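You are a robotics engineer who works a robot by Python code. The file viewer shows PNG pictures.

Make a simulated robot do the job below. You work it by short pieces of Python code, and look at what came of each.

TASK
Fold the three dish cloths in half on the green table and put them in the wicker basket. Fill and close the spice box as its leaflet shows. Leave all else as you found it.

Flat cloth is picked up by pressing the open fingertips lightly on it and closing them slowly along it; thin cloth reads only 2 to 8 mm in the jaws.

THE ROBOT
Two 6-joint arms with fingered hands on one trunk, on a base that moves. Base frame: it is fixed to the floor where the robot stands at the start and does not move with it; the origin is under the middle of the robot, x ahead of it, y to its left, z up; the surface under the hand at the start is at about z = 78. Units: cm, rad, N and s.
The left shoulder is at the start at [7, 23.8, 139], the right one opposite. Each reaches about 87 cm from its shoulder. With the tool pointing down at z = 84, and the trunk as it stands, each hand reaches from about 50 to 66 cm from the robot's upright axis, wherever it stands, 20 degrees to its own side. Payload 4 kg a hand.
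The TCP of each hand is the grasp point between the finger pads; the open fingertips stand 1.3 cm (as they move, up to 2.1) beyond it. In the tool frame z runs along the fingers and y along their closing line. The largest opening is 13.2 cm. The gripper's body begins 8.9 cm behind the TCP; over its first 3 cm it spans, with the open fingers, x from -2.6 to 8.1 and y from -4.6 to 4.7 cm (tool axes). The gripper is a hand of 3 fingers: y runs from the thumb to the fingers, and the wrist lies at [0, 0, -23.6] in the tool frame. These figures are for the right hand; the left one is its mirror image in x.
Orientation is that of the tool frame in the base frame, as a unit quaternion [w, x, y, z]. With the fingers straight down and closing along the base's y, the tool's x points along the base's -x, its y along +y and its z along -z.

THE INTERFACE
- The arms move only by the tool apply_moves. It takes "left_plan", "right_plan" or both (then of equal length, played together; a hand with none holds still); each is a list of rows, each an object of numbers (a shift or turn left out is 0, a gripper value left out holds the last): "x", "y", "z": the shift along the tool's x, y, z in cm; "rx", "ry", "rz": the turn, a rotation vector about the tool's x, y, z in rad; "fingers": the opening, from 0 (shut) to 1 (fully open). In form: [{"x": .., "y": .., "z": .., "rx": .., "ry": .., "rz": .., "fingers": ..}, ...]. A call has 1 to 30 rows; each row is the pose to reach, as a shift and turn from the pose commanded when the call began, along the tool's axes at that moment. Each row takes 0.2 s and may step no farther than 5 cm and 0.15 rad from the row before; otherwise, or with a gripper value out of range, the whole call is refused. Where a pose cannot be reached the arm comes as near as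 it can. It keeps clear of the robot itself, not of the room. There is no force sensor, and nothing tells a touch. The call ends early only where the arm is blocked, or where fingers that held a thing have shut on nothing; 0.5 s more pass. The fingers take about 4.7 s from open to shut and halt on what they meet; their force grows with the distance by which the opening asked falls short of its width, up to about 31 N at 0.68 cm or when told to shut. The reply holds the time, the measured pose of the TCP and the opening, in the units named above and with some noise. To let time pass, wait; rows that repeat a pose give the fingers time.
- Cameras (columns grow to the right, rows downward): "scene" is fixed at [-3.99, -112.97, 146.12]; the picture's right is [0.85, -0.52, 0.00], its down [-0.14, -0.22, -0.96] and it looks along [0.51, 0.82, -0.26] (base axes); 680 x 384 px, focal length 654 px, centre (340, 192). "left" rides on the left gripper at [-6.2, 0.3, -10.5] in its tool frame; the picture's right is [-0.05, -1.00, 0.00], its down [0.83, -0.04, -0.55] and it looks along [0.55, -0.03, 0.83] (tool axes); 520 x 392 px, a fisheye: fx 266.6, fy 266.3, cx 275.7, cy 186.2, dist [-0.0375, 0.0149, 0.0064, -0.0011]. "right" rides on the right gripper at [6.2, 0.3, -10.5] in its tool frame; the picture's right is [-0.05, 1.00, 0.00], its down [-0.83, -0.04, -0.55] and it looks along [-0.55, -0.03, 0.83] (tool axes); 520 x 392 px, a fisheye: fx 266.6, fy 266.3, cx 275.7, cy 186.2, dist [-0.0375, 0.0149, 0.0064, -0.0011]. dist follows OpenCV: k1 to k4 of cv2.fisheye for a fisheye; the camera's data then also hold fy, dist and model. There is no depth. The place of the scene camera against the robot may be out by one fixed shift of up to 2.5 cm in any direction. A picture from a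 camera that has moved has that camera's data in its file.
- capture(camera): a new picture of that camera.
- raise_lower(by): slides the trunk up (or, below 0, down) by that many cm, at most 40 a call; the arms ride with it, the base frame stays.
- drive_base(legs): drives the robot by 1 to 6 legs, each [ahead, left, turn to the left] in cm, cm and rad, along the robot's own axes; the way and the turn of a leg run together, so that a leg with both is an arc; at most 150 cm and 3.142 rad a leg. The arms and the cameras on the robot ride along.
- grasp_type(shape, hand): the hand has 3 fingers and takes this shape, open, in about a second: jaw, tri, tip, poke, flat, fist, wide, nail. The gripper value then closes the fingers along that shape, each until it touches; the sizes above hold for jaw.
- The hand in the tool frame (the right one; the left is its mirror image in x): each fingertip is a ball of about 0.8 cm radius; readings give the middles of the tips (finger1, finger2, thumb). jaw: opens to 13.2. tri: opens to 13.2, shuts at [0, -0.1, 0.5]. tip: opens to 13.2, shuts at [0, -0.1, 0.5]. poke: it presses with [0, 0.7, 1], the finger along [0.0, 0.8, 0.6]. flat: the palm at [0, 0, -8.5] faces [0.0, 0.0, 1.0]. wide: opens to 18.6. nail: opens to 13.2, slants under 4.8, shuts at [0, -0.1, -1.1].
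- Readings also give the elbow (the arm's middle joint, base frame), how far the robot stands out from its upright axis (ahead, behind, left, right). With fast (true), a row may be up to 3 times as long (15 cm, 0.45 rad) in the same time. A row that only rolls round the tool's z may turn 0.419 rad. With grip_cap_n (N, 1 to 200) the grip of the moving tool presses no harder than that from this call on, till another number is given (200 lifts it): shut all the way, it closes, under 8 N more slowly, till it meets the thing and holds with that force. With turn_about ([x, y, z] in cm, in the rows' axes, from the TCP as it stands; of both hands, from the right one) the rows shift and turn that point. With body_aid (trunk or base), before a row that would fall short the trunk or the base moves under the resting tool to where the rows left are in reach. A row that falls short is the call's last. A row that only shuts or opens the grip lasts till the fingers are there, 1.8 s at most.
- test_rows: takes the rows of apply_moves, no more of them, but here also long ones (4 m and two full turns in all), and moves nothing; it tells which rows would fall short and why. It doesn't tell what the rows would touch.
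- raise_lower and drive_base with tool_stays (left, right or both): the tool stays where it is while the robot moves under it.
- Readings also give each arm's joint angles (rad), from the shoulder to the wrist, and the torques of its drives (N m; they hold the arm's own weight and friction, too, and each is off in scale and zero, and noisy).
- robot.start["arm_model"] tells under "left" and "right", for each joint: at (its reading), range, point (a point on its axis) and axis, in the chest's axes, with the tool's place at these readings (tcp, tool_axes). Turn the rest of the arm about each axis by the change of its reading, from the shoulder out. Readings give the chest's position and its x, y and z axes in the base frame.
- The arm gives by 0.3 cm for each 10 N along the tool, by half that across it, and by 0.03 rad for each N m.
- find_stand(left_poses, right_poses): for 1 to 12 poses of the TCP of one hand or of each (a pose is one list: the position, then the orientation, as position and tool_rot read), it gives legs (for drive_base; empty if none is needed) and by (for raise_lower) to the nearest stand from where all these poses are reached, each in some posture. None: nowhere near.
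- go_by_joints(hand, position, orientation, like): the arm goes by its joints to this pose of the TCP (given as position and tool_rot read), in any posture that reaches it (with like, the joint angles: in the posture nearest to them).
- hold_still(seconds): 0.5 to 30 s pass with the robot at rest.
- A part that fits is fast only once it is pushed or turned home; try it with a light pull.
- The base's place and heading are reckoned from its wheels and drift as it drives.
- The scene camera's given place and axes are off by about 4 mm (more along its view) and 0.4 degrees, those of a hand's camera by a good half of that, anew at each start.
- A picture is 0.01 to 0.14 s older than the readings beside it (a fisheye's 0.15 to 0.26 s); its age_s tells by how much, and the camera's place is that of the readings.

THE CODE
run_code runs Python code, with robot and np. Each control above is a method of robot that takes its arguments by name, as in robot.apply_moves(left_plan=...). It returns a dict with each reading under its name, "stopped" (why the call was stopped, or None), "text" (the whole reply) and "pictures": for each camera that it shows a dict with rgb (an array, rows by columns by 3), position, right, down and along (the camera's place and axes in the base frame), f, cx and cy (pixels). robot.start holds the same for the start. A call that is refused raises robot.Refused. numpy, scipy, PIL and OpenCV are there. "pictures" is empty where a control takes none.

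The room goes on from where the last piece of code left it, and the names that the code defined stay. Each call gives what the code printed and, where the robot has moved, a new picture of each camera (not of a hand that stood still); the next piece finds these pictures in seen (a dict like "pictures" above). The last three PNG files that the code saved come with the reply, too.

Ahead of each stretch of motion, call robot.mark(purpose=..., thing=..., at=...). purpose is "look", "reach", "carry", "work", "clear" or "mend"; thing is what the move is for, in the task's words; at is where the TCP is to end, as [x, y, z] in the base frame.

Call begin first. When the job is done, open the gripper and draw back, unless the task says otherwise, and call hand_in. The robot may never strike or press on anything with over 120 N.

Request:
begin()

```text
The code runs in /workdir/runs/start0.
time_s: 0.0
left_position: [43.31, 23.79, 91.79]
left_tool_rot: [0.0, 0.0, 1.0, 0.0]
left_grip_width: 13.18
left_shape: jaw
left_fingertips: [[-1.17, 7.37, 0.55], [1.23, 7.42, 0.54], [0.01, -7.52, 0.43]]
left_joint angles: [0.079, 0.0, 0.0, 1.85, 0.0, -1.927, 1.571]
left_joint torques: [7.37, -0.15, 0.29, 5.65, -0.1, 0.06, -0.02]
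left_elbow: [12.5, 23.8, 107.3]
right_position: [40.35, -19.67, 91.86]
right_tool_rot: [0.0, -0.001, 1.0, 0.0]
right_grip_width: 13.18
right_shape: jaw
right_fingertips: [[1.31, 7.4, 0.53], [-1.2, 7.39, 0.48], [0.01, -7.49, 0.4]]
right_joint angles: [-0.012, -0.176, 0.0, 1.944, -0.188, -1.925, -1.641]
right_joint torques: [7.14, -2.02, -0.46, 6.18, 0.13, -0.1, -0.05]
right_elbow: [9.6, -18.1, 107.4]
trunk travel left (down, up): [-83.5, 10.5]
robot x, y, heading: [-0.18, -0.12, 0.002]
stands out: [52.0, 24.0, 32.0, 30.0]
chest position: [0.25, 0.03, 138.95]
chest axes: [[1.0, 0.0, -0.0018], [0.0, 1.0, -0.0002], [0.0018, 0.0002, 1.0]]
at 0 s; pictures: scene, right, left
```

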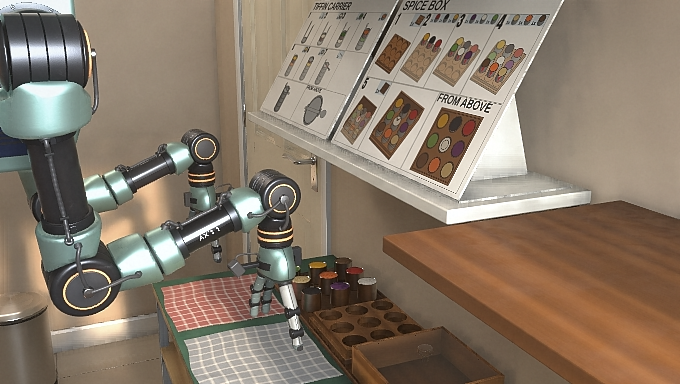

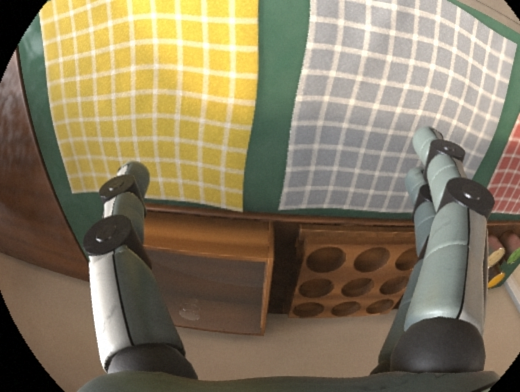

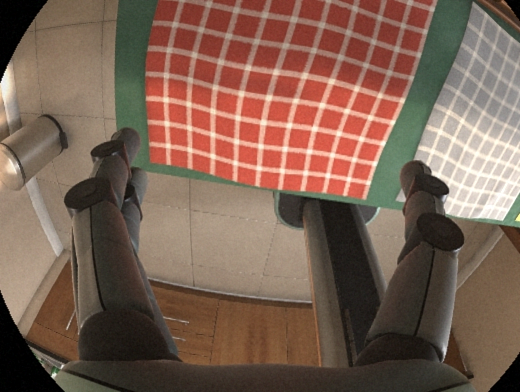

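```python
import numpy as np, cv2
from PIL import Image
print(robot.start.keys())
P=robot.start['pictures']
for k,v in P.items():
    print(k,{a:b for a,b in v.items() if a!='rgb'}, v['rgb'].shape)
print(robot.start['arm_model'])
def save(img,name,box=None,s=3):
    im=Image.fromarray(img)
    if box: im=im.crop(box)
    im=im.resize((int(im.width*s),int(im.height*s)),Image.LANCZOS)
    im.save(name)
save(P['scene']['rgb'],'a.png',(330,0,560,200),6)
save(P['scene']['rgb'],'b.png',(140,220,520,384),4)
save(P['scene']['rgb'],'c.png',None,2)
```

```text
dict_keys(['stopped', 'text', 'time_s', 'left_position', 'left_tool_rot', 'left_grip_width', 'left_shape', 'left_fingertips', 'left_joint angles', 'left_joint torques', 'left_elbow', 'right_position', 'right_tool_rot', 'right_grip_width', 'right_shape', 'right_fingertips', 'right_joint angles', 'right_joint torques', 'right_elbow', 'trunk travel left (down, up)', 'robot x, y, heading', 'stands out', 'chest position', 'chest axes', 'pictures', 'arm_model'])
scene {'position': array([  -3.99, -112.97,  146.12]), 'right': array([ 0.8512, -0.5248,  0.    ]), 'down': array([-0.1387, -0.2249, -0.9645]), 'along': array([ 0.5062,  0.821 , -0.2642]), 'f': 653.6, 'cx': 340.0, 'cy': 192.0, 'age_s': 0.032} (384, 680, 3)
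right {'position': array([ 34.08, -19.35, 102.32]), 'right': array([5.010e-02, 9.987e-01, 1.000e-04]), 'down': array([ 0.8308, -0.0417,  0.555 ]), 'along': array([ 0.5543, -0.0278, -0.8318]), 'f': 266.6, 'cx': 275.7, 'cy': 186.2, 'fy': 266.3, 'dist': array([-0.0375,  0.0149,  0.0064, -0.0011]), 'model': 'fisheye', 'age_s': 0.249} (392, 520, 3)
left {'position': array([ 49.53,  24.09, 102.24]), 'right': array([ 5.320e-02, -9.986e-01, -8.000e-04]), 'down': array([-0.831 , -0.0447,  0.5545]), 'along': array([-0.5537, -0.0287, -0.8322]), 'f': 266.6, 'cx': 275.7, 'cy': 186.2, 'fy': 266.3, 'dist': array([-0.0375,  0.0149,  0.0064, -0.0011]), 'model': 'fisheye', 'age_s': 0.216} (392, 520, 3)
{'left': {'at': [0.07889, 0.0, 0.0, 1.85057, -0.00017, -1.92737, 1.57115], 'range': [[-1.15192, 2.96706], [-0.40143, 2.56563], [0.0, 0.0], [0.03491, 2.51327], [-2.86234, 2.86234], [-2.00713, 2.00713], [-3.00197, 3.00197]], 'point': [[6.75, 16.76, 0.06], [6.75, 23.74, 0.06], [7.53, 23.74, -9.52], [12.32, 23.75, -31.65], [22.82, 23.75, -30.89], [42.89, 23.75, -23.32], [42.91, 23.75, -28.82]], 'axis': [[0.0, -1.0, -0.0002], [0.9967, 0.0, 0.0806], [0.0, 0.0, 0.0], [0.0, -1.0, -0.0002], [-0.9357, 0.0001, -0.3528], [0.0, -1.0, -0.0003], [-0.004, -0.0003, 1.0]], 'slides': [False, False, False, False, False, False, False], 'tcp': [42.98, 23.75, -46.95], 'tool_axes': [[-1.0, -0.0004, -0.004], [-0.0004, 1.0, 0.0003], [0.004, 0.0003, -1.0]]}, 'right': {'at': [-0.01292, -0.17628, 0.0, 1.94465, -0.18867, -1.9244, -1.64043], 'range': [[-1.15192, 2.96706], [-0.40143, 2.56563], [0.0, 0.0], [0.03491, 2.51327], [-2.86234, 2.86234], [-2.00713, 2.00713], [-3.00197, 3.00197]], 'point': [[6.75, -16.81, 0.05], [6.75, -23.79, 0.05], [6.65, -22.11, -9.41], [9.39, -18.17, -31.54], [19.89, -18.32, -30.77], [39.95, -19.7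, -23.28], [39.96, -19.7, -28.78]], 'axis': [[0.0, -1.0, -0.0002], [-0.9999, 0.0, 0.011], [0.0, 0.0, 0.0], [-0.0019, -0.9845, -0.1756], [0.9349, -0.0641, 0.3492], [-0.0685, -0.9977, 0.0002], [0.003, -0.0004, -1.0]], 'slides': [False, False, False, False, False, False, False], 'tcp': [40.02, -19.71, -46.91], 'tool_axes': [[-1.0, -0.0011, -0.003], [-0.0011, 1.0, -0.0004], [0.003, -0.0004, -1.0]]}}
at 0 s; pictures: a.png, b.png, c.png
```

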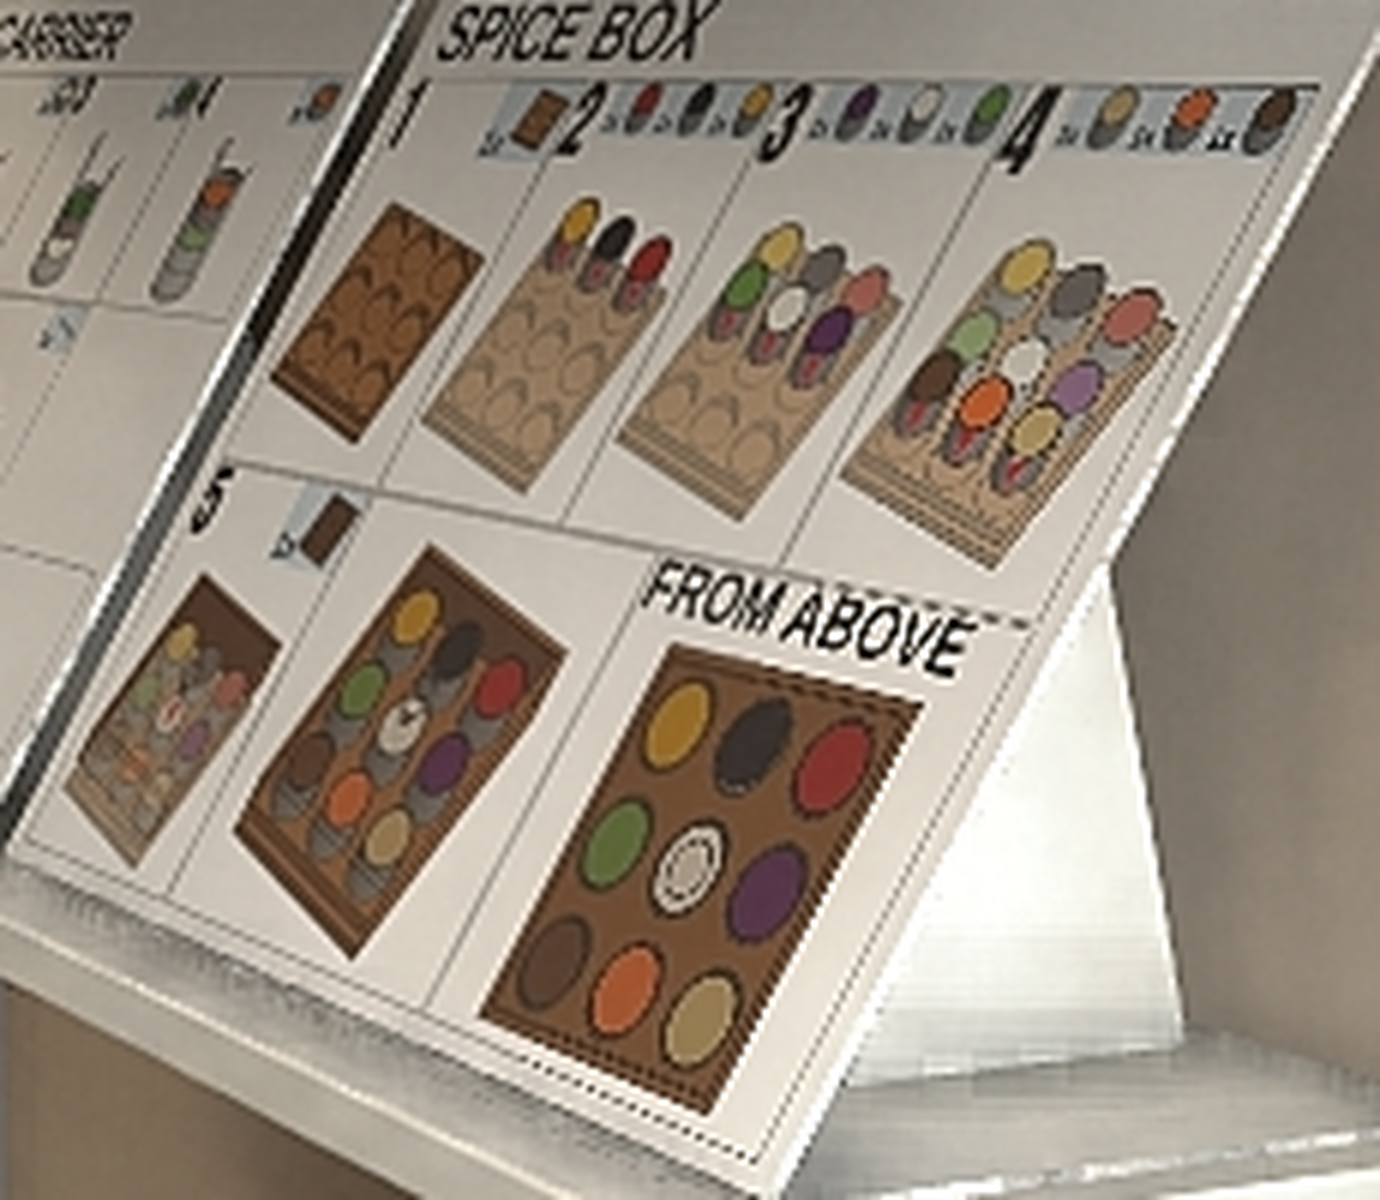

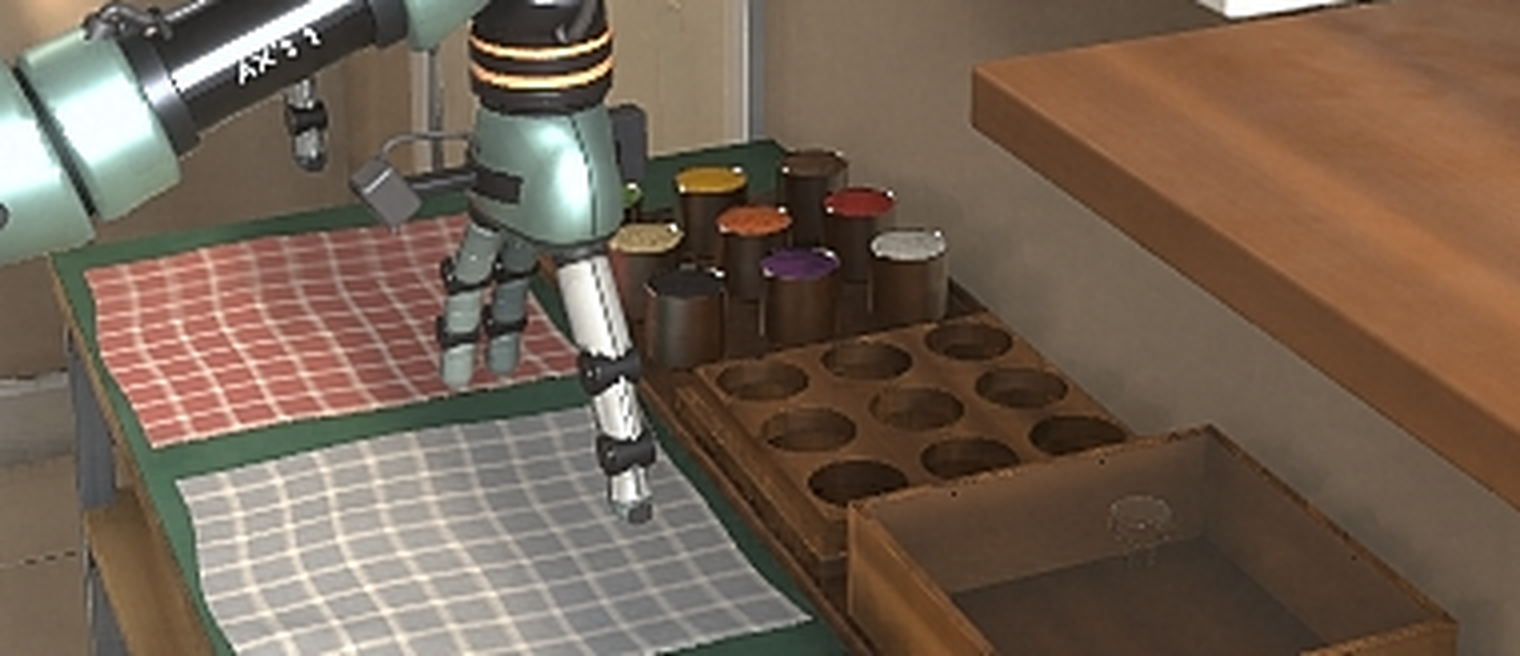

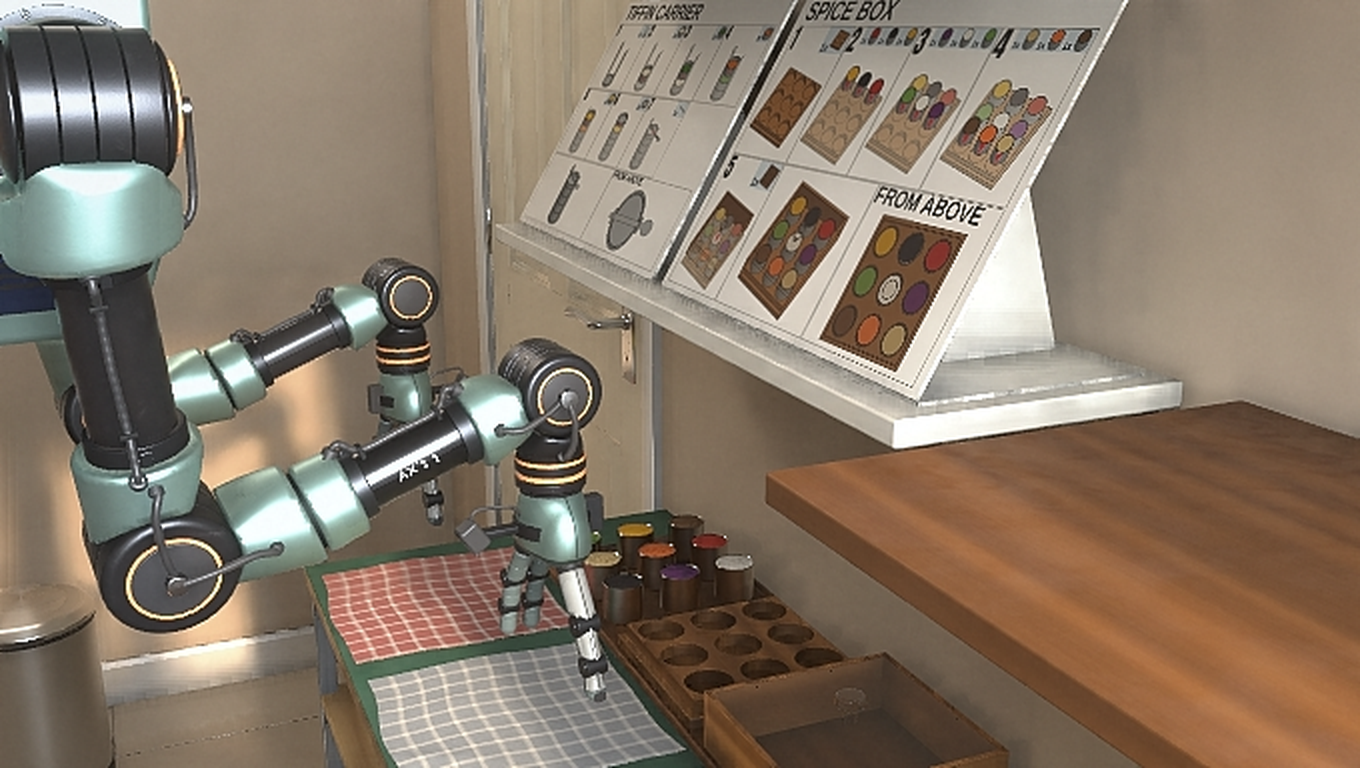

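```python
from scipy.spatial.transform import Rotation as Rot
def camR(c): return np.array([c['right'],c['down'],c['along']],float)
def proj(c,pts):
    pts=np.asarray(pts,float); sh=pts.shape[:-1]
    q=(pts.reshape(-1,3)-c['position'])@camR(c).T
    if c.get('model')=='fisheye':
        r=np.hypot(q[:,0],q[:,1])+1e-12; th=np.arctan2(r,q[:,2]); k=c['dist']
        td=th*(1+k[0]*th**2+k[1]*th**4+k[2]*th**6+k[3]*th**8)
        u=c['f']*td*q[:,0]/r+c['cx']; v=c['fy']*td*q[:,1]/r+c['cy']
        u[th>1.6]=-1e4
    else:
        u=c['f']*q[:,0]/q[:,2]+c['cx']; v=c['f']*q[:,1]/q[:,2]+c['cy']
        u[q[:,2]<=0]=-1e4
    return np.stack([u,v],-1).reshape(sh+(2,))
def ray(c,uv):
    uv=np.asarray(uv,float)
    if c.get('model')=='fisheye':
        a=(uv[...,0]-c['cx'])/c['f']; b=(uv[...,1]-c['cy'])/c['fy']
        td=np.hypot(a,b)+1e-12; k=c['dist']; th=td.copy()
        for _ in range(20):
            f=th*(1+k[0]*th**2+k[1]*th**4+k[2]*th**6+k[3]*th**8)-td
            df=1+3*k[0]*th**2+5*k[1]*th**4+7*k[2]*th**6+9*k[3]*th**8
            th=th-f/df
        d=np.stack([np.sin(th)*a/td,np.sin(th)*b/td,np.cos(th)],-1)
    else:
        d=np.stack([(uv[...,0]-c['cx'])/c['f'],(uv[...,1]-c['cy'])/c['f'],np.ones(uv.shape[:-1])],-1)
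    d=d@camR(c); return d/np.linalg.norm(d,axis=-1,keepdims=True)
def onz(c,uv,z):
    d=ray(c,uv); t=(z-c['position'][2])/d[...,2]
    return c['position']+d*t[...,None]
def tri(obs):
    A=np.zeros((3,3)); b=np.zeros(3)
    for c,uv in obs:
        d=ray(c,uv); M=np.eye(3)-np.outer(d,d); A+=M; b+=M@c['position']
    p=np.linalg.solve(A,b)
    return p,[np.round(proj(c,p)-np.array(uv),1) for c,uv in obs]
def top(c,z,xr,yr,s=12,name=None,grid=5):
    # up = +x, left = +y
    xs=np.arange(xr[1],xr[0],-1/s); ys=np.arange(yr[1],yr[0],-1/s)
    Y,X=np.meshgrid(ys,xs)
    uv=proj(c,np.stack([X,Y,np.full_like(X,z)],-1)).astype(np.float32)
    im=cv2.remap(np.ascontiguousarray(c['rgb']),uv[...,0],uv[...,1],cv2.INTER_CUBIC)
    if grid:
        ov=im.copy()
        for x in range(int(np.ceil(xr[0]/grid)*grid),int(xr[1])+1,grid):
            r=int(round((xr[1]-x)*s)); cv2.line(ov,(0,r),(im.shape[1],r),(0,255,255),1); cv2.putText(im,str(x),(2,r-2),0,0.45,(0,255,255),1);cv2.putText(ov,str(x),(2,r-2),0,0.45,(0,255,255),1)
        for y in range(int(np.ceil(yr[0]/grid)*grid),int(yr[1])+1,grid):
            q=int(round((yr[1]-y)*s)); cv2.line(ov,(q,0),(q,im.shape[0]),(0,255,255),1); cv2.putText(im,str(y),(q+2,12),0,0.45,(0,255,255),1);cv2.putText(ov,str(y),(q+2,12),0,0.45,(0,255,255),1)
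        im=cv2.addWeighted(ov,0.3,im,0.7,0)
    if name: Image.fromarray(im).save(name)
    return im
P0=P
top(P['right'],78,(15,85),(-70,45),11,'a.png')
top(P['left'],78,(15,85),(-45,70),11,'b.png')
top(P['scene'],78,(15,95),(-45,70),11,'c.png');
```

```text
at 0 s; pictures: a.png, b.png, c.png
```

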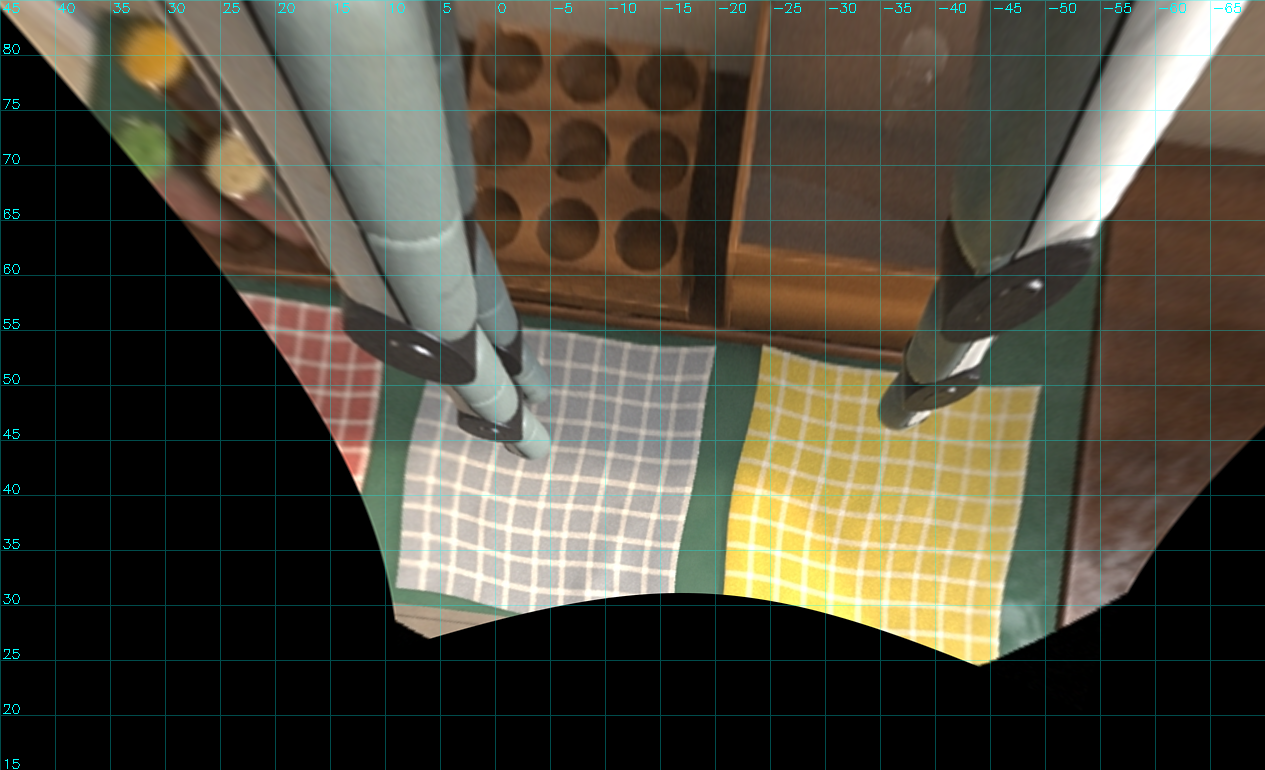

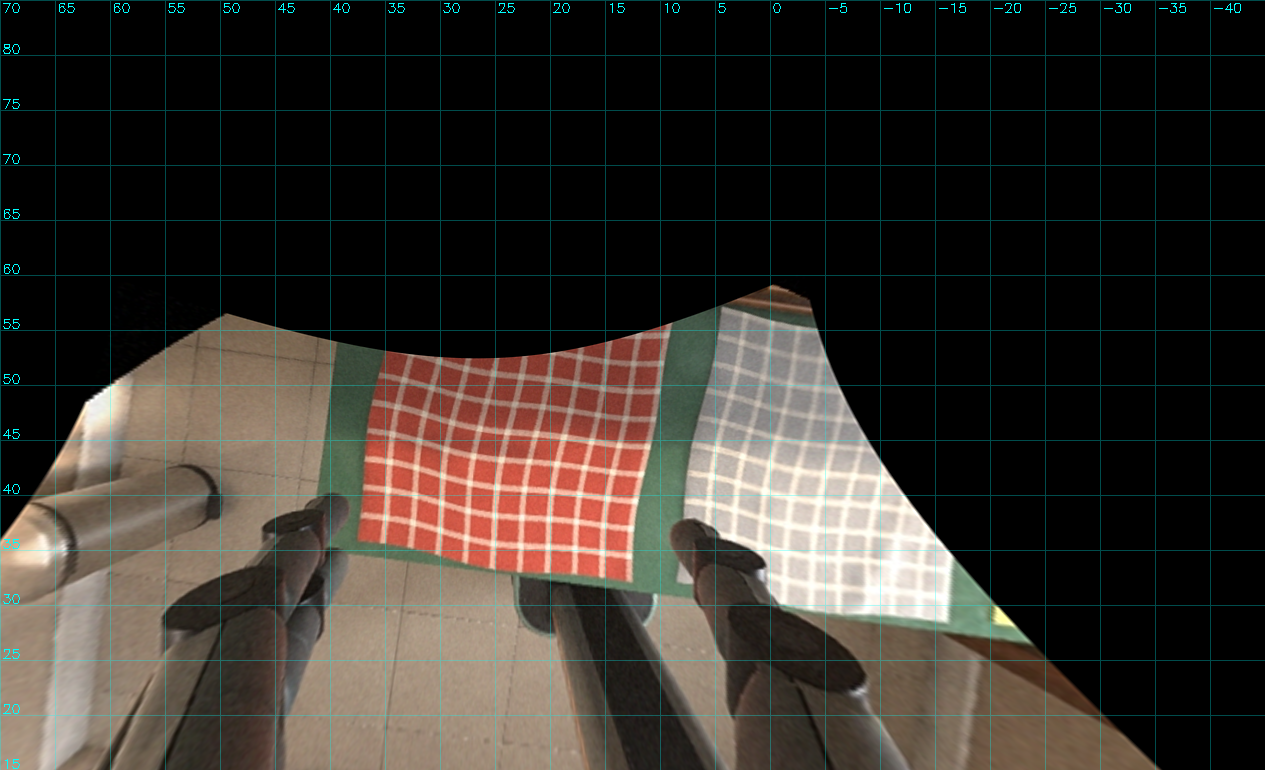

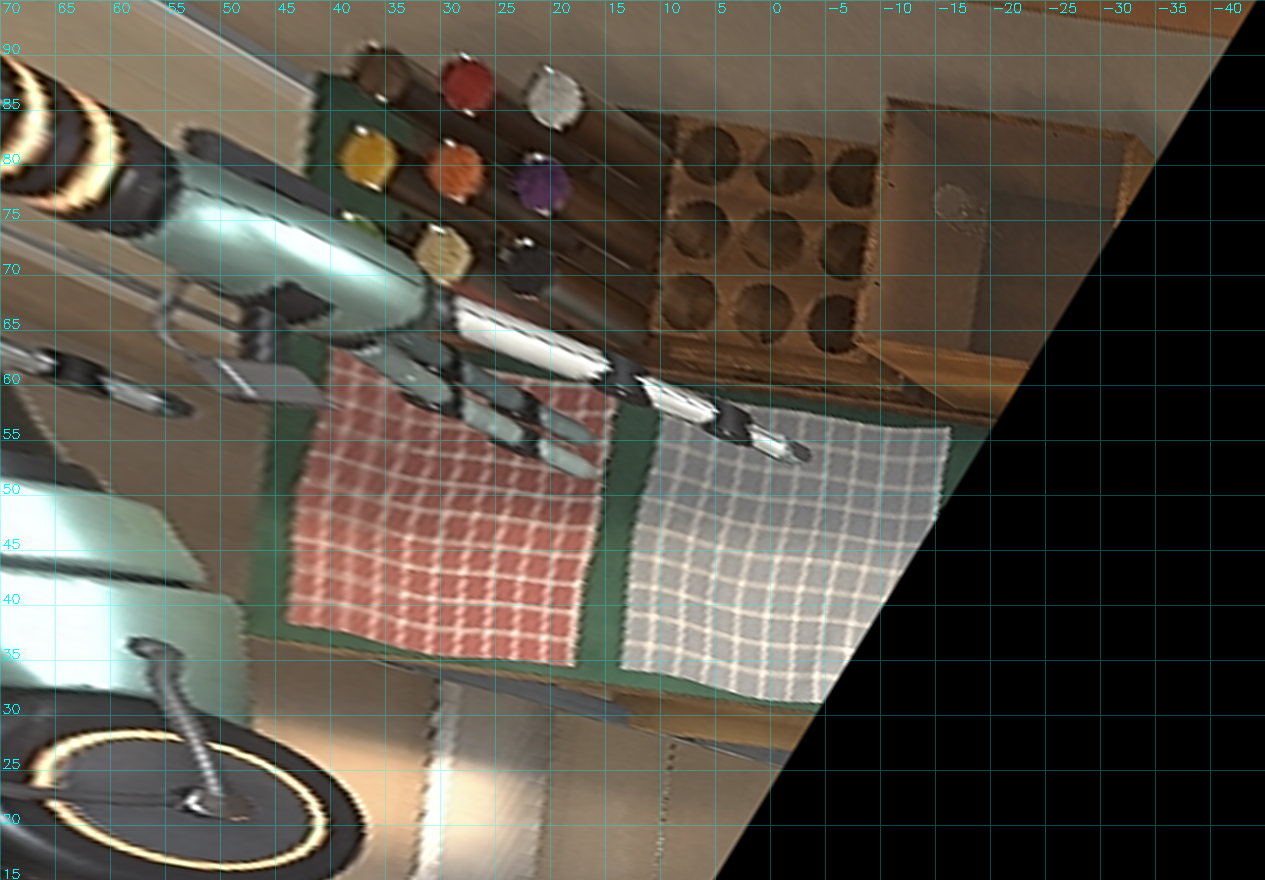

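```python
def gam(im,g=0.7): return (255*(im/255.)**g).astype(np.uint8)
save(gam(P['left']['rgb']),'a.png',None,2.7)
save(gam(P['right']['rgb']),'b.png',None,2.7)
save(gam(P['scene']['rgb']),'c.png',(0,180,260,384),5)
```

```text
at 0 s; pictures: a.png, b.png, c.png
```

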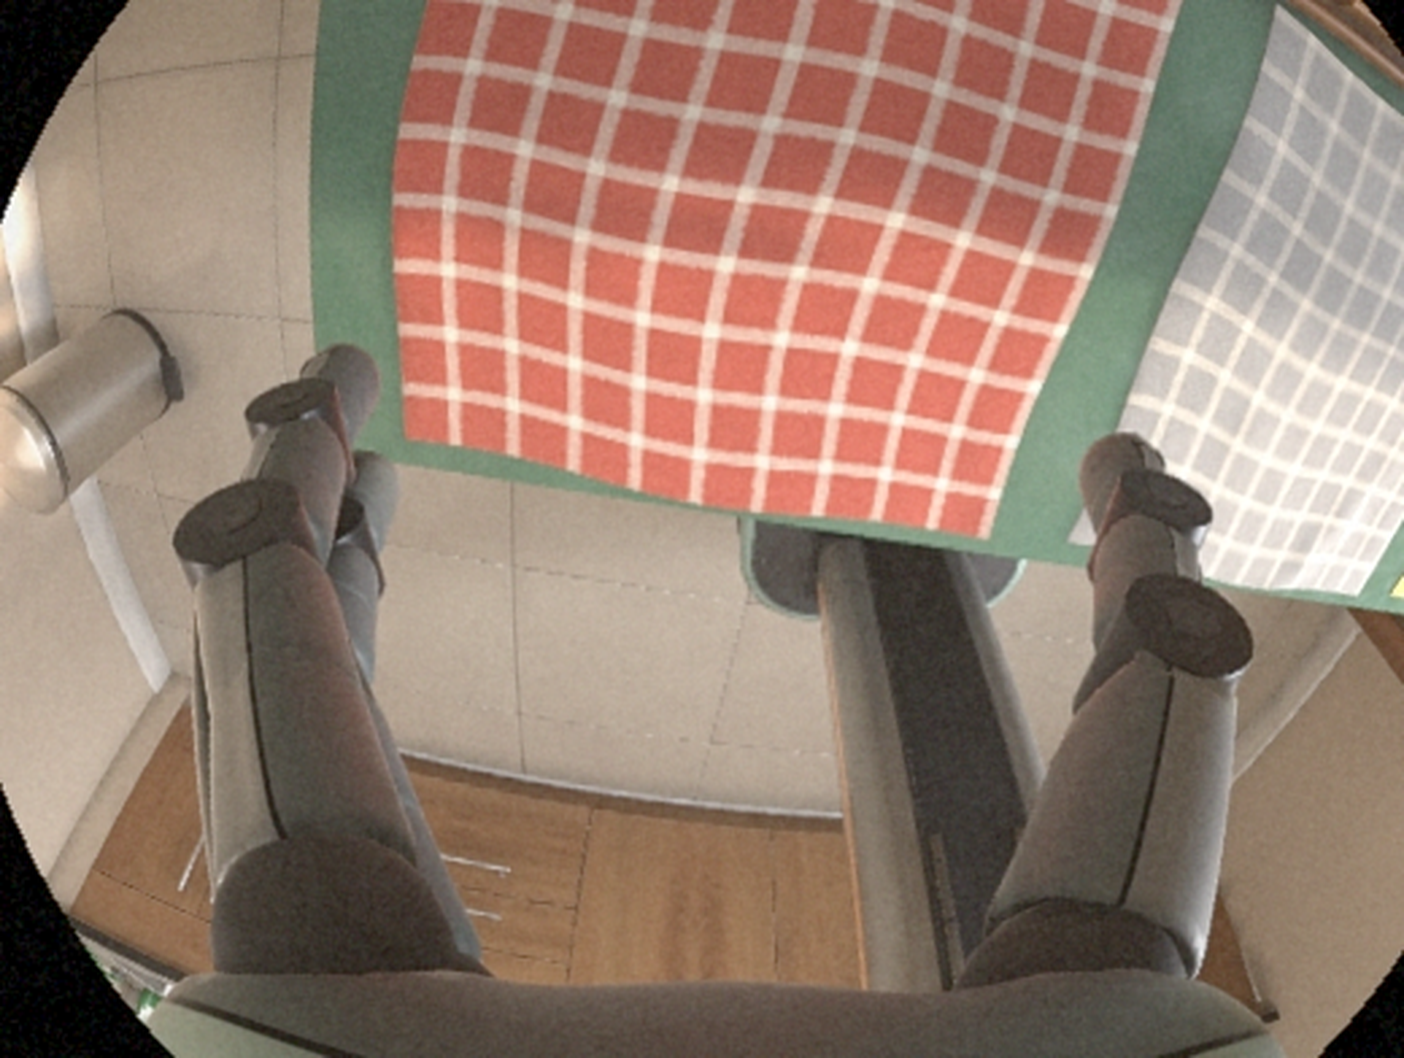

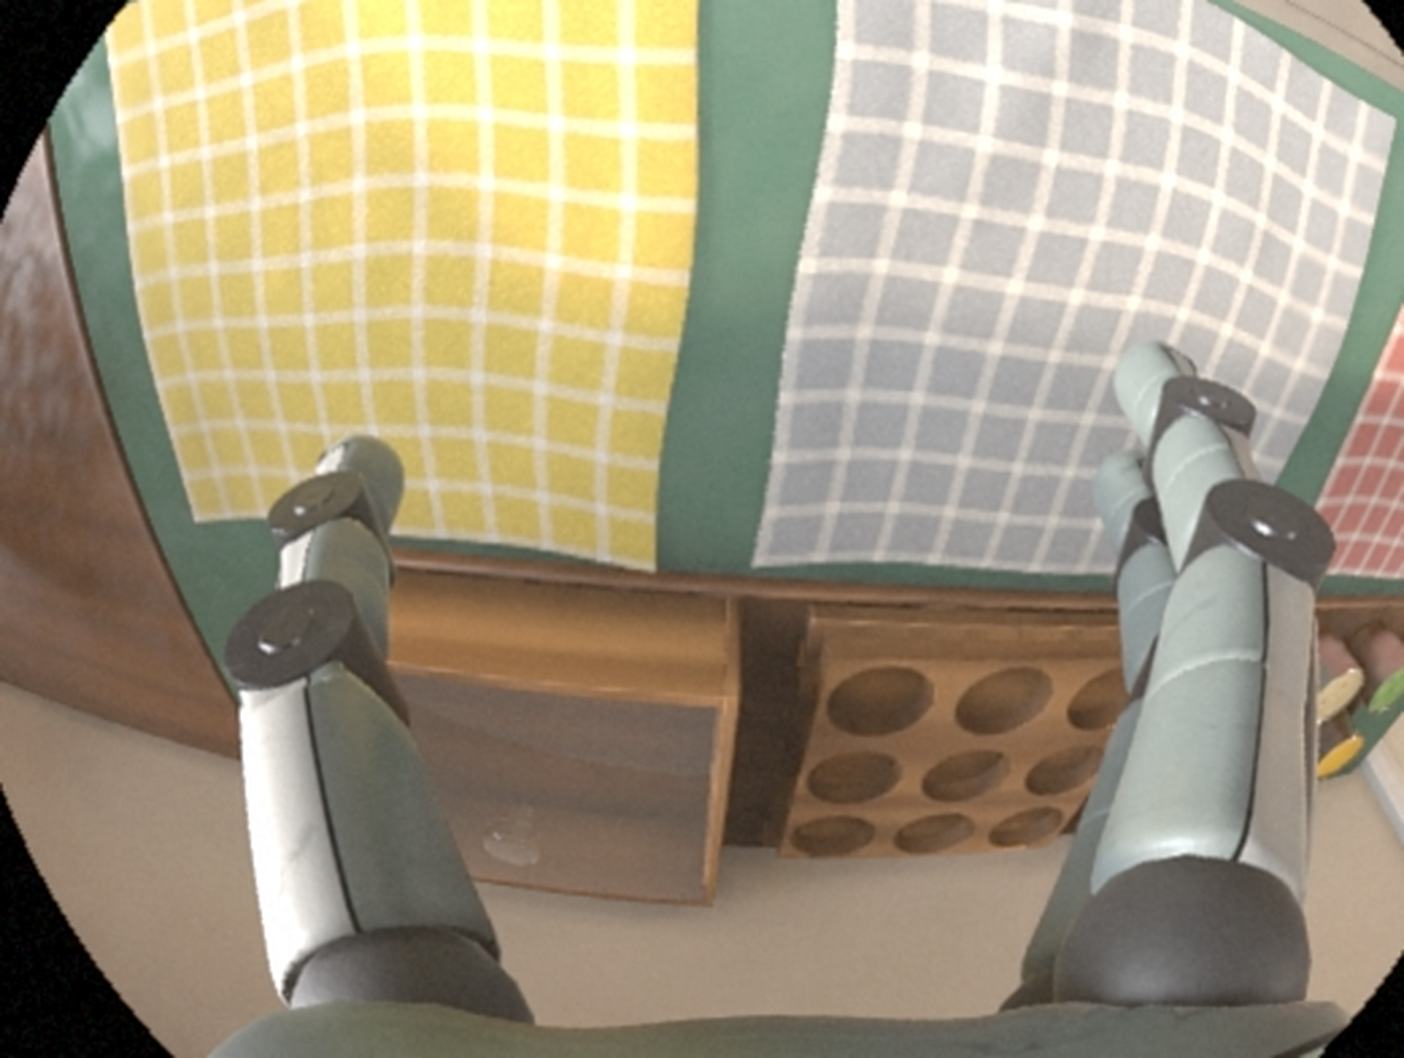

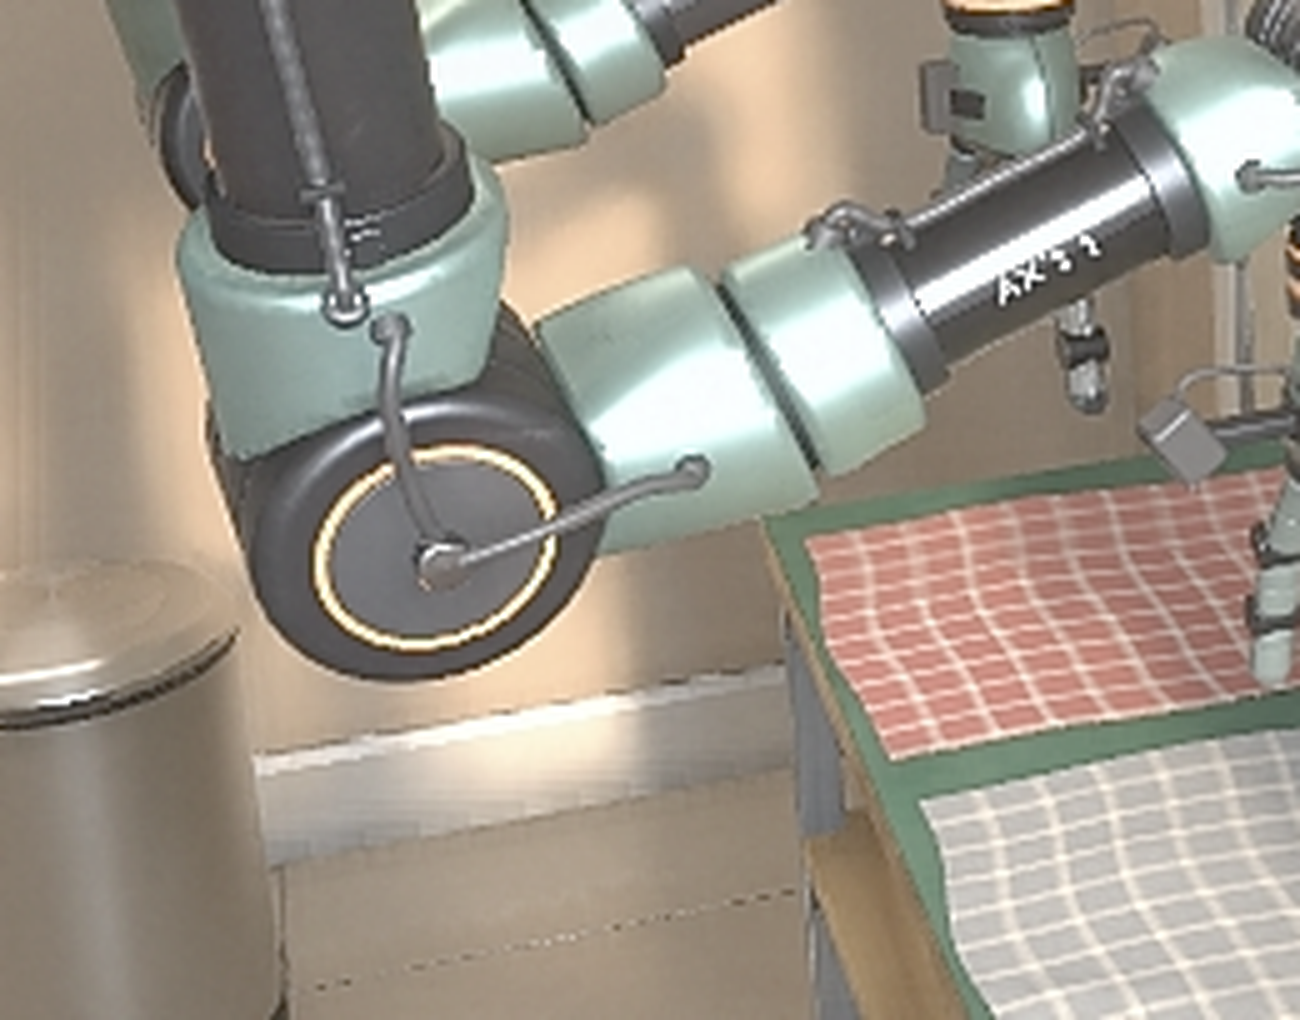

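```python
L,Rr,S=P['left'],P['right'],P['scene']
print(tri([(L,(1069/2.7-.5,543/2.7-.5)),(Rr,(1396/2.7-.5,120/2.7-.5))]))
def crop(c,box,s,name,g=1.0,step=10):
    im=np.array(Image.fromarray(gam(c['rgb'],g)).crop(box).resize((int((box[2]-box[0])*s),int((box[3]-box[1])*s)),Image.BICUBIC))
    if step:
      for u in range(int(np.ceil(box[0]/step)*step),box[2],step):
        q=int((u-box[0]+.5)*s); cv2.line(im,(q,0),(q,8),(0,255,255),1); cv2.putText(im,str(u),(q-12,20),0,0.4,(0,255,255),1)
      for v in range(int(np.ceil(box[1]/step)*step),box[3],step):
        q=int((v-box[1]+.5)*s); cv2.line(im,(0,q),(8,q),(0,255,255),1); cv2.putText(im,str(v),(10,q+4),0,0.4,(0,255,255),1)
    Image.fromarray(im).save(name)
    return im
a=top(Rr,78,(25,60),(-22,15),25,None,0); b=top(L,78,(25,60),(-22,15),25,None,0)
Image.fromarray(np.dstack([a[...,1],b[...,1],b[...,1]])).save('a.png')
# correlate over z
for z in np.arange(76,81,0.25):
    a=top(Rr,z,(31,44),(-12,4),10,None,0)[...,0].astype(float); b=top(L,z,(31,44),(-12,4),10,None,0)[...,0].astype(float)
    hp=lambda x: x-cv2.GaussianBlur(x,(0,0),8)
    a=hp(a)[10:-10,10:-30];b=hp(b)[10:-10,10:-30]
    print(z,round(np.corrcoef(a.ravel(),b.ravel())[0,1],2),end='; ')
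crop(S,(140,240,400,384),5,'b.png')
```

```text
(array([31.91785342,  8.57084817, 78.21878446]), [array([-0.8,  2. ]), array([-1.2,  1.5])])
76.0 0.07; 76.25 0.01; 76.5 0.16; 76.75 0.46; 77.0 0.17; 77.25 0.14; 77.5 0.15; 77.75 0.04; 78.0 0.21; 78.25 0.19; 78.5 -0.14; 78.75 -0.11; 79.0 -0.18; 79.25 -0.04; 79.5 0.08; 79.75 -0.18; 80.0 -0.13; 80.25 -0.16; 80.5 0.1; 80.75 -0.09;
at 0 s; pictures: a.png, b.png
```

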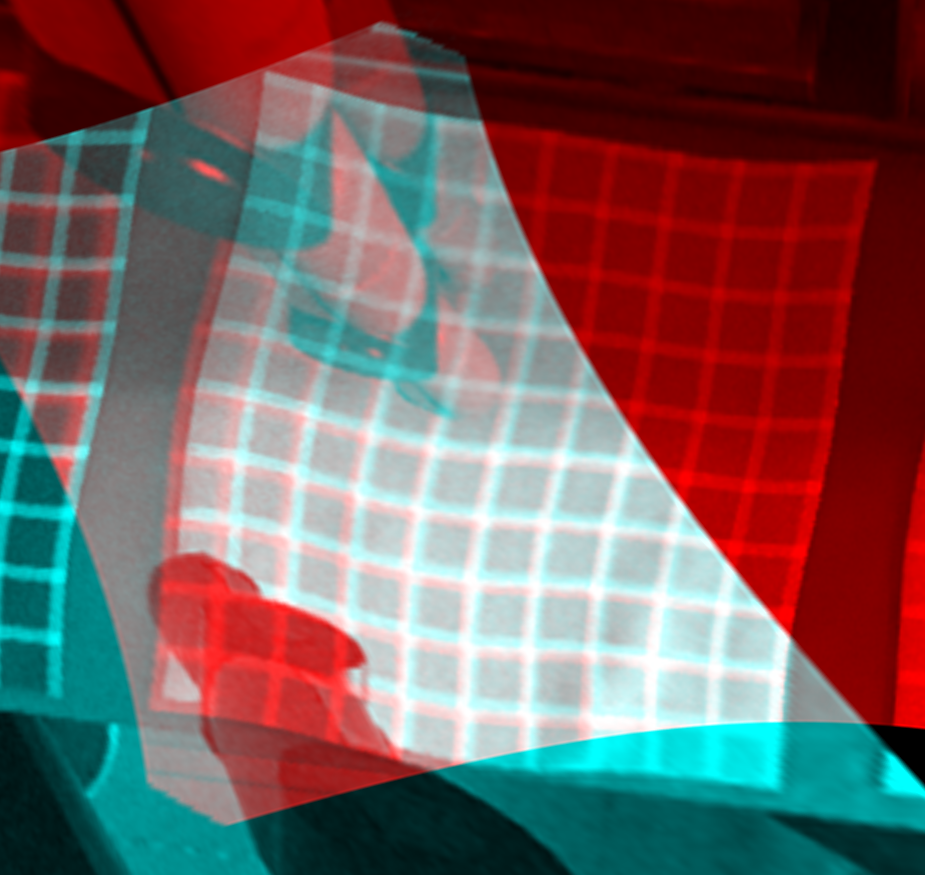

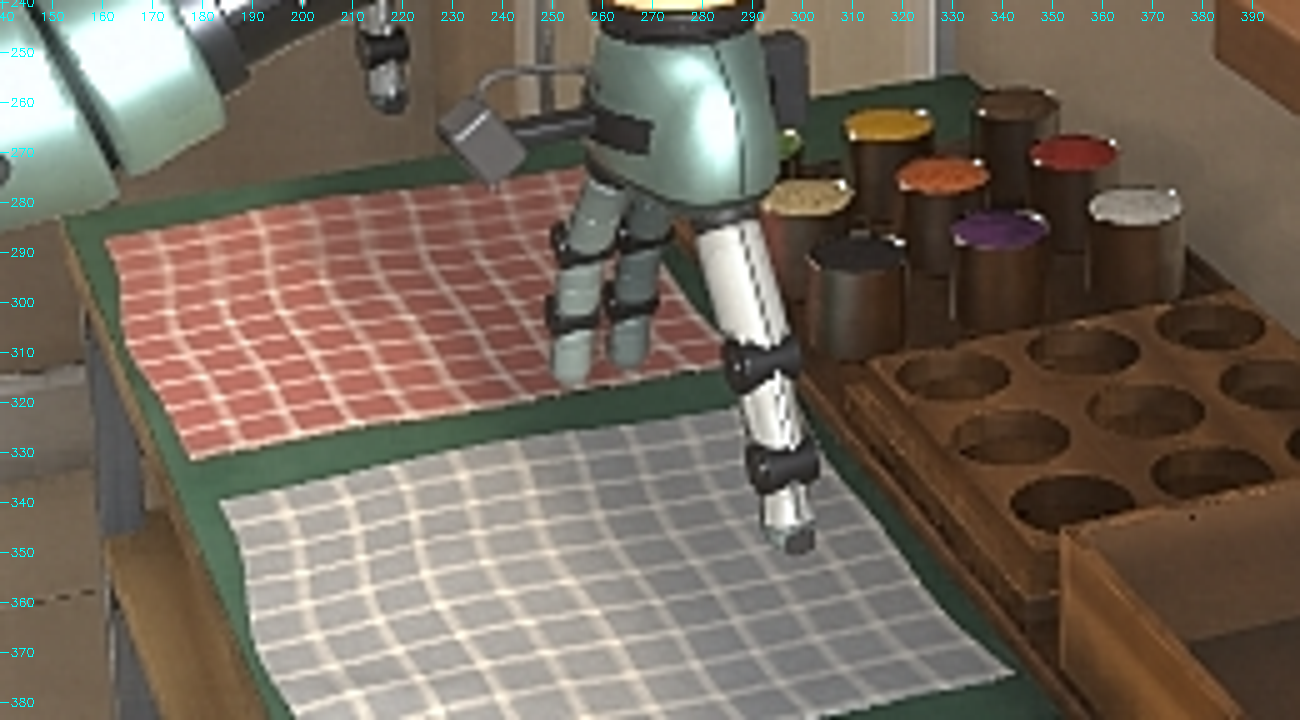

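```python
from scipy.optimize import least_squares
W=np.array([[39.04,-12.27,91.33],[41.55,-12.28,91.38],[40.34,-27.16,91.46],[43.3,16.27,91.36],[35.9,37.4,78.2],[32.1,12.6,78.2],[31.9,8.5,78.2],[53.5,-20,78.2]])
U=np.array([[253.5,312.5],[265,309],[297.5,346],[217,258],[160.5,287.3],[177.5,331.5],[183.5,339.5],[342.5,374.5]])
def adj(c,p):
    d=dict(c); Rm=Rot.from_rotvec(p[3:]).as_matrix()
    d['position']=c['position']+p[:3]
    for k in('right','down','along'): d[k]=Rm@c[k]
    return d
f=lambda p: np.r_[(proj(adj(S,p),W)-U).ravel()/1.0,p[:3]/1.5,p[3:]/0.007]
r=least_squares(f,np.zeros(6)); pS=r.x; print(pS.round(3)); print((proj(adj(S,pS),W)-U).round(1))
Sc=adj(S,pS)
top(Sc,78,(15,95),(-45,60),11,'a.png');
# wall assumed along the table's back edge
print(onz(Sc,[[333,254.5],[152,283]],78))
for z in (100,105,110,115,120):
    print(z,onz(Sc,np.array([[383,237],[621,200],[446,208],[591,190],[248,112]]),z).round(1).tolist())
```

```text
[-0.262 -0.267 -1.07  -0.008  0.003  0.004]
[[-0.4  0.4]
 [ 0.6  0.5]
 [ 0.1 -0.9]
 [ 0.6  0.6]
 [ 0.1 -0.4]
 [-0.2  0.1]
 [-0.9  0.4]
 [ 0.  -0.5]]
[[84.07646352 34.70151554 78.        ]
 [34.89812819 41.35019888 78.        ]]
100 [[68.8, -10.7, 100.0], [133.8, -18.8, 100.0], [92.9, -1.9, 100.0], [135.1, -9.0, 100.0], [112.0, 155.2, 100.0]]
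105 [[60.7, -22.1, 105.0], [118.5, -29.3, 105.0], [82.1, -14.3, 105.0], [119.6, -20.6, 105.0], [99.1, 125.4, 105.0]]
110 [[52.6, -33.5, 110.0], [103.2, -39.8, 110.0], [71.4, -26.6, 110.0], [104.2, -32.2, 110.0], [86.2, 95.6, 110.0]]
115 [[44.5, -44.8, 115.0], [87.8, -50.2, 115.0], [60.6, -39.0, 115.0], [88.7, -43.7, 115.0], [73.3, 65.8, 115.0]]
120 [[36.4, -56.2, 120.0], [72.5, -60.7, 120.0], [49.8, -51.3, 120.0], [73.2, -55.3, 120.0], [60.4, 36.0, 120.0]]
at 0 s; pictures: a.png
```

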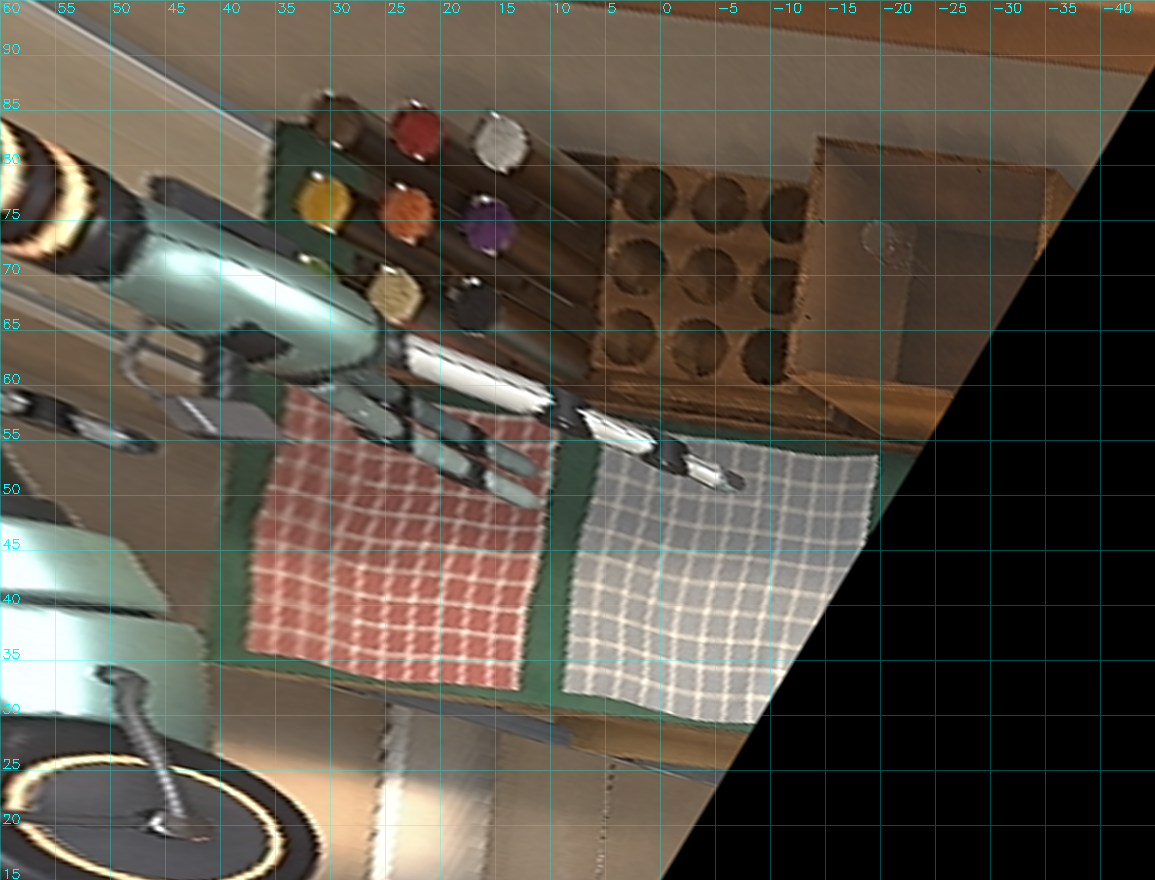

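```python
AM=robot.start['arm_model']
def fk(hand,q,full=False):
    m=AM[hand]; Rm=np.eye(3); t=np.zeros(3); pts=[]; axs=[]
    for i in range(7):
        p=np.array(m['point'][i]); a=np.array(m['axis'][i],float)
        pts.append(Rm@p+t); axs.append(Rm@a)
        if i==2: continue
        a=a/np.linalg.norm(a)
        Ri=Rot.from_rotvec(a*(q[i]-m['at'][i])).as_matrix()
        t=Rm@(p-Ri@p)+t; Rm=Rm@Ri
    pos=Rm@np.array(m['tcp'])+t; Rt=Rm@np.array(m['tool_axes']).T
    return (pos,Rt,np.array(pts),np.array(axs)) if full else (pos,Rt)
J=[0,1,3,4,5,6]
def ik(hand,pos,Rt,q0):
    m=AM[hand]; q=np.array(q0,float); lo=np.array(m['range'])[:,0]; hi=np.array(m['range'])[:,1]
    for it in range(80):
        p,R_,pts,axs=fk(hand,q,True)
        e=np.r_[(pos-p)/30,Rot.from_matrix(Rt@R_.T).as_rotvec()]
        if np.linalg.norm(e)<2e-4: break
        Jm=np.array([np.r_[np.cross(axs[i],p-pts[i])/30,axs[i]] for i in J]).T
        dq=Jm.T@np.linalg.solve(Jm@Jm.T+1e-3*np.eye(6),e)
        n=np.abs(dq).max()
        if n>0.3: dq*=0.3/n
        q[J]+=dq; q=np.clip(q,lo,hi)
    return q,np.linalg.norm(e[:3])*30,np.linalg.norm(e[3:])
def Rz(a): return Rot.from_rotvec([0,0,a]).as_matrix()
def Ry(a): return Rot.from_rotvec([0,a,0]).as_matrix()
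def Rx(a): return Rot.from_rotvec([a,0,0]).as_matrix()
D0=np.diag([-1.,1,-1])
rad=np.radians
def q2R(q): return Rot.from_quat([q[1],q[2],q[3],q[0]]).as_matrix()
def R2q(R_): 
    q=Rot.from_matrix(R_).as_quat(); return [float(q[3]),float(q[0]),float(q[1]),float(q[2])]
for cz in (139,149):
  for x in (30,36,42,48,55,62,66):
    q,e1,e2=ik('right',np.array([x,-10,79-cz]),Rz(-np.pi/2)@D0,AM['right']['at'])
    print(cz,x,q.round(2),round(e1,2),round(e2,2),(fk('right',q,True)[2][3]+[0,0,cz]).round(1))
# leaflet rectify
src=np.float32([[402,12],[549,13.5],[457,194],[333.5,141.5]]); dst=np.float32([[20,60],[1380,60],[1380,1000],[20,1000]])
fr=[robot.capture(camera='scene')['pictures']['scene']['rgb'].astype(float) for _ in range(6)]
avg=np.mean(fr,0).astype(np.uint8)
Image.fromarray(cv2.warpPerspective(avg,cv2.getPerspectiveTransform(src,dst),(1400,1040),flags=cv2.INTER_CUBIC)).save('a.png')
```

```text
139 30 [-0.36 -0.4   0.    1.76 -0.47 -1.38 -0.09] 4.42 0.09 [ -0.8 -11.3 110.4]
139 36 [-0.16 -0.4   0.    1.6  -0.41 -1.44 -0.01] 0.71 0.01 [  5.1 -11.3 109.4]
139 42 [ 0.04 -0.35  0.    1.4  -0.35 -1.45  0.06] 0.0 0.0 [ 11.1 -12.9 109.1]
139 48 [ 0.26 -0.29  0.    1.14 -0.29 -1.42  0.12] 0.0 0.0 [ 17.6 -14.6 110.2]
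139 55 [ 0.58 -0.24  0.    0.67 -0.21 -1.27  0.19] 0.0 0.0 [ 26.4 -16.2 114.7]
139 62 [ 0.95 -0.2   0.    0.07 -0.14 -1.02  0.25] 3.79 0.02 [ 34.  -17.5 123.2]
139 66 [ 0.82 -0.18  0.    0.38 -0.14 -1.19  0.22] 6.74 0.04 [ 31.9 -17.9 119.9]
149 30 [-0.22 -0.33  0.    1.33 -0.36 -1.12  0.09] 0.0 0.0 [  3.  -13.4 118.8]
149 36 [-0.03 -0.29  0.    1.15 -0.32 -1.14  0.13] 0.0 0.0 [  8.8 -14.5 118.3]
149 42 [ 0.19 -0.26  0.    0.9  -0.28 -1.11  0.18] 0.0 0.0 [ 15.6 -15.6 119.2]
149 48 [ 0.54 -0.22  0.    0.37 -0.24 -0.93  0.26] 0.0 0.0 [ 25.3 -16.7 123.7]
149 55 [ 0.55 -0.2   0.    0.47 -0.2  -0.99  0.21] 3.88 0.04 [ 25.8 -17.4 123.9]
149 62 [ 0.69 -0.17  0.    0.33 -0.16 -1.02  0.23] 9.36 0.05 [ 29.3 -18.3 126.7]
149 66 [ 0.73 -0.16  0.    0.33 -0.14 -1.04  0.22] 12.22 0.06 [ 30.1 -18.6 127.4]
at 0 s; pictures: a.png
```

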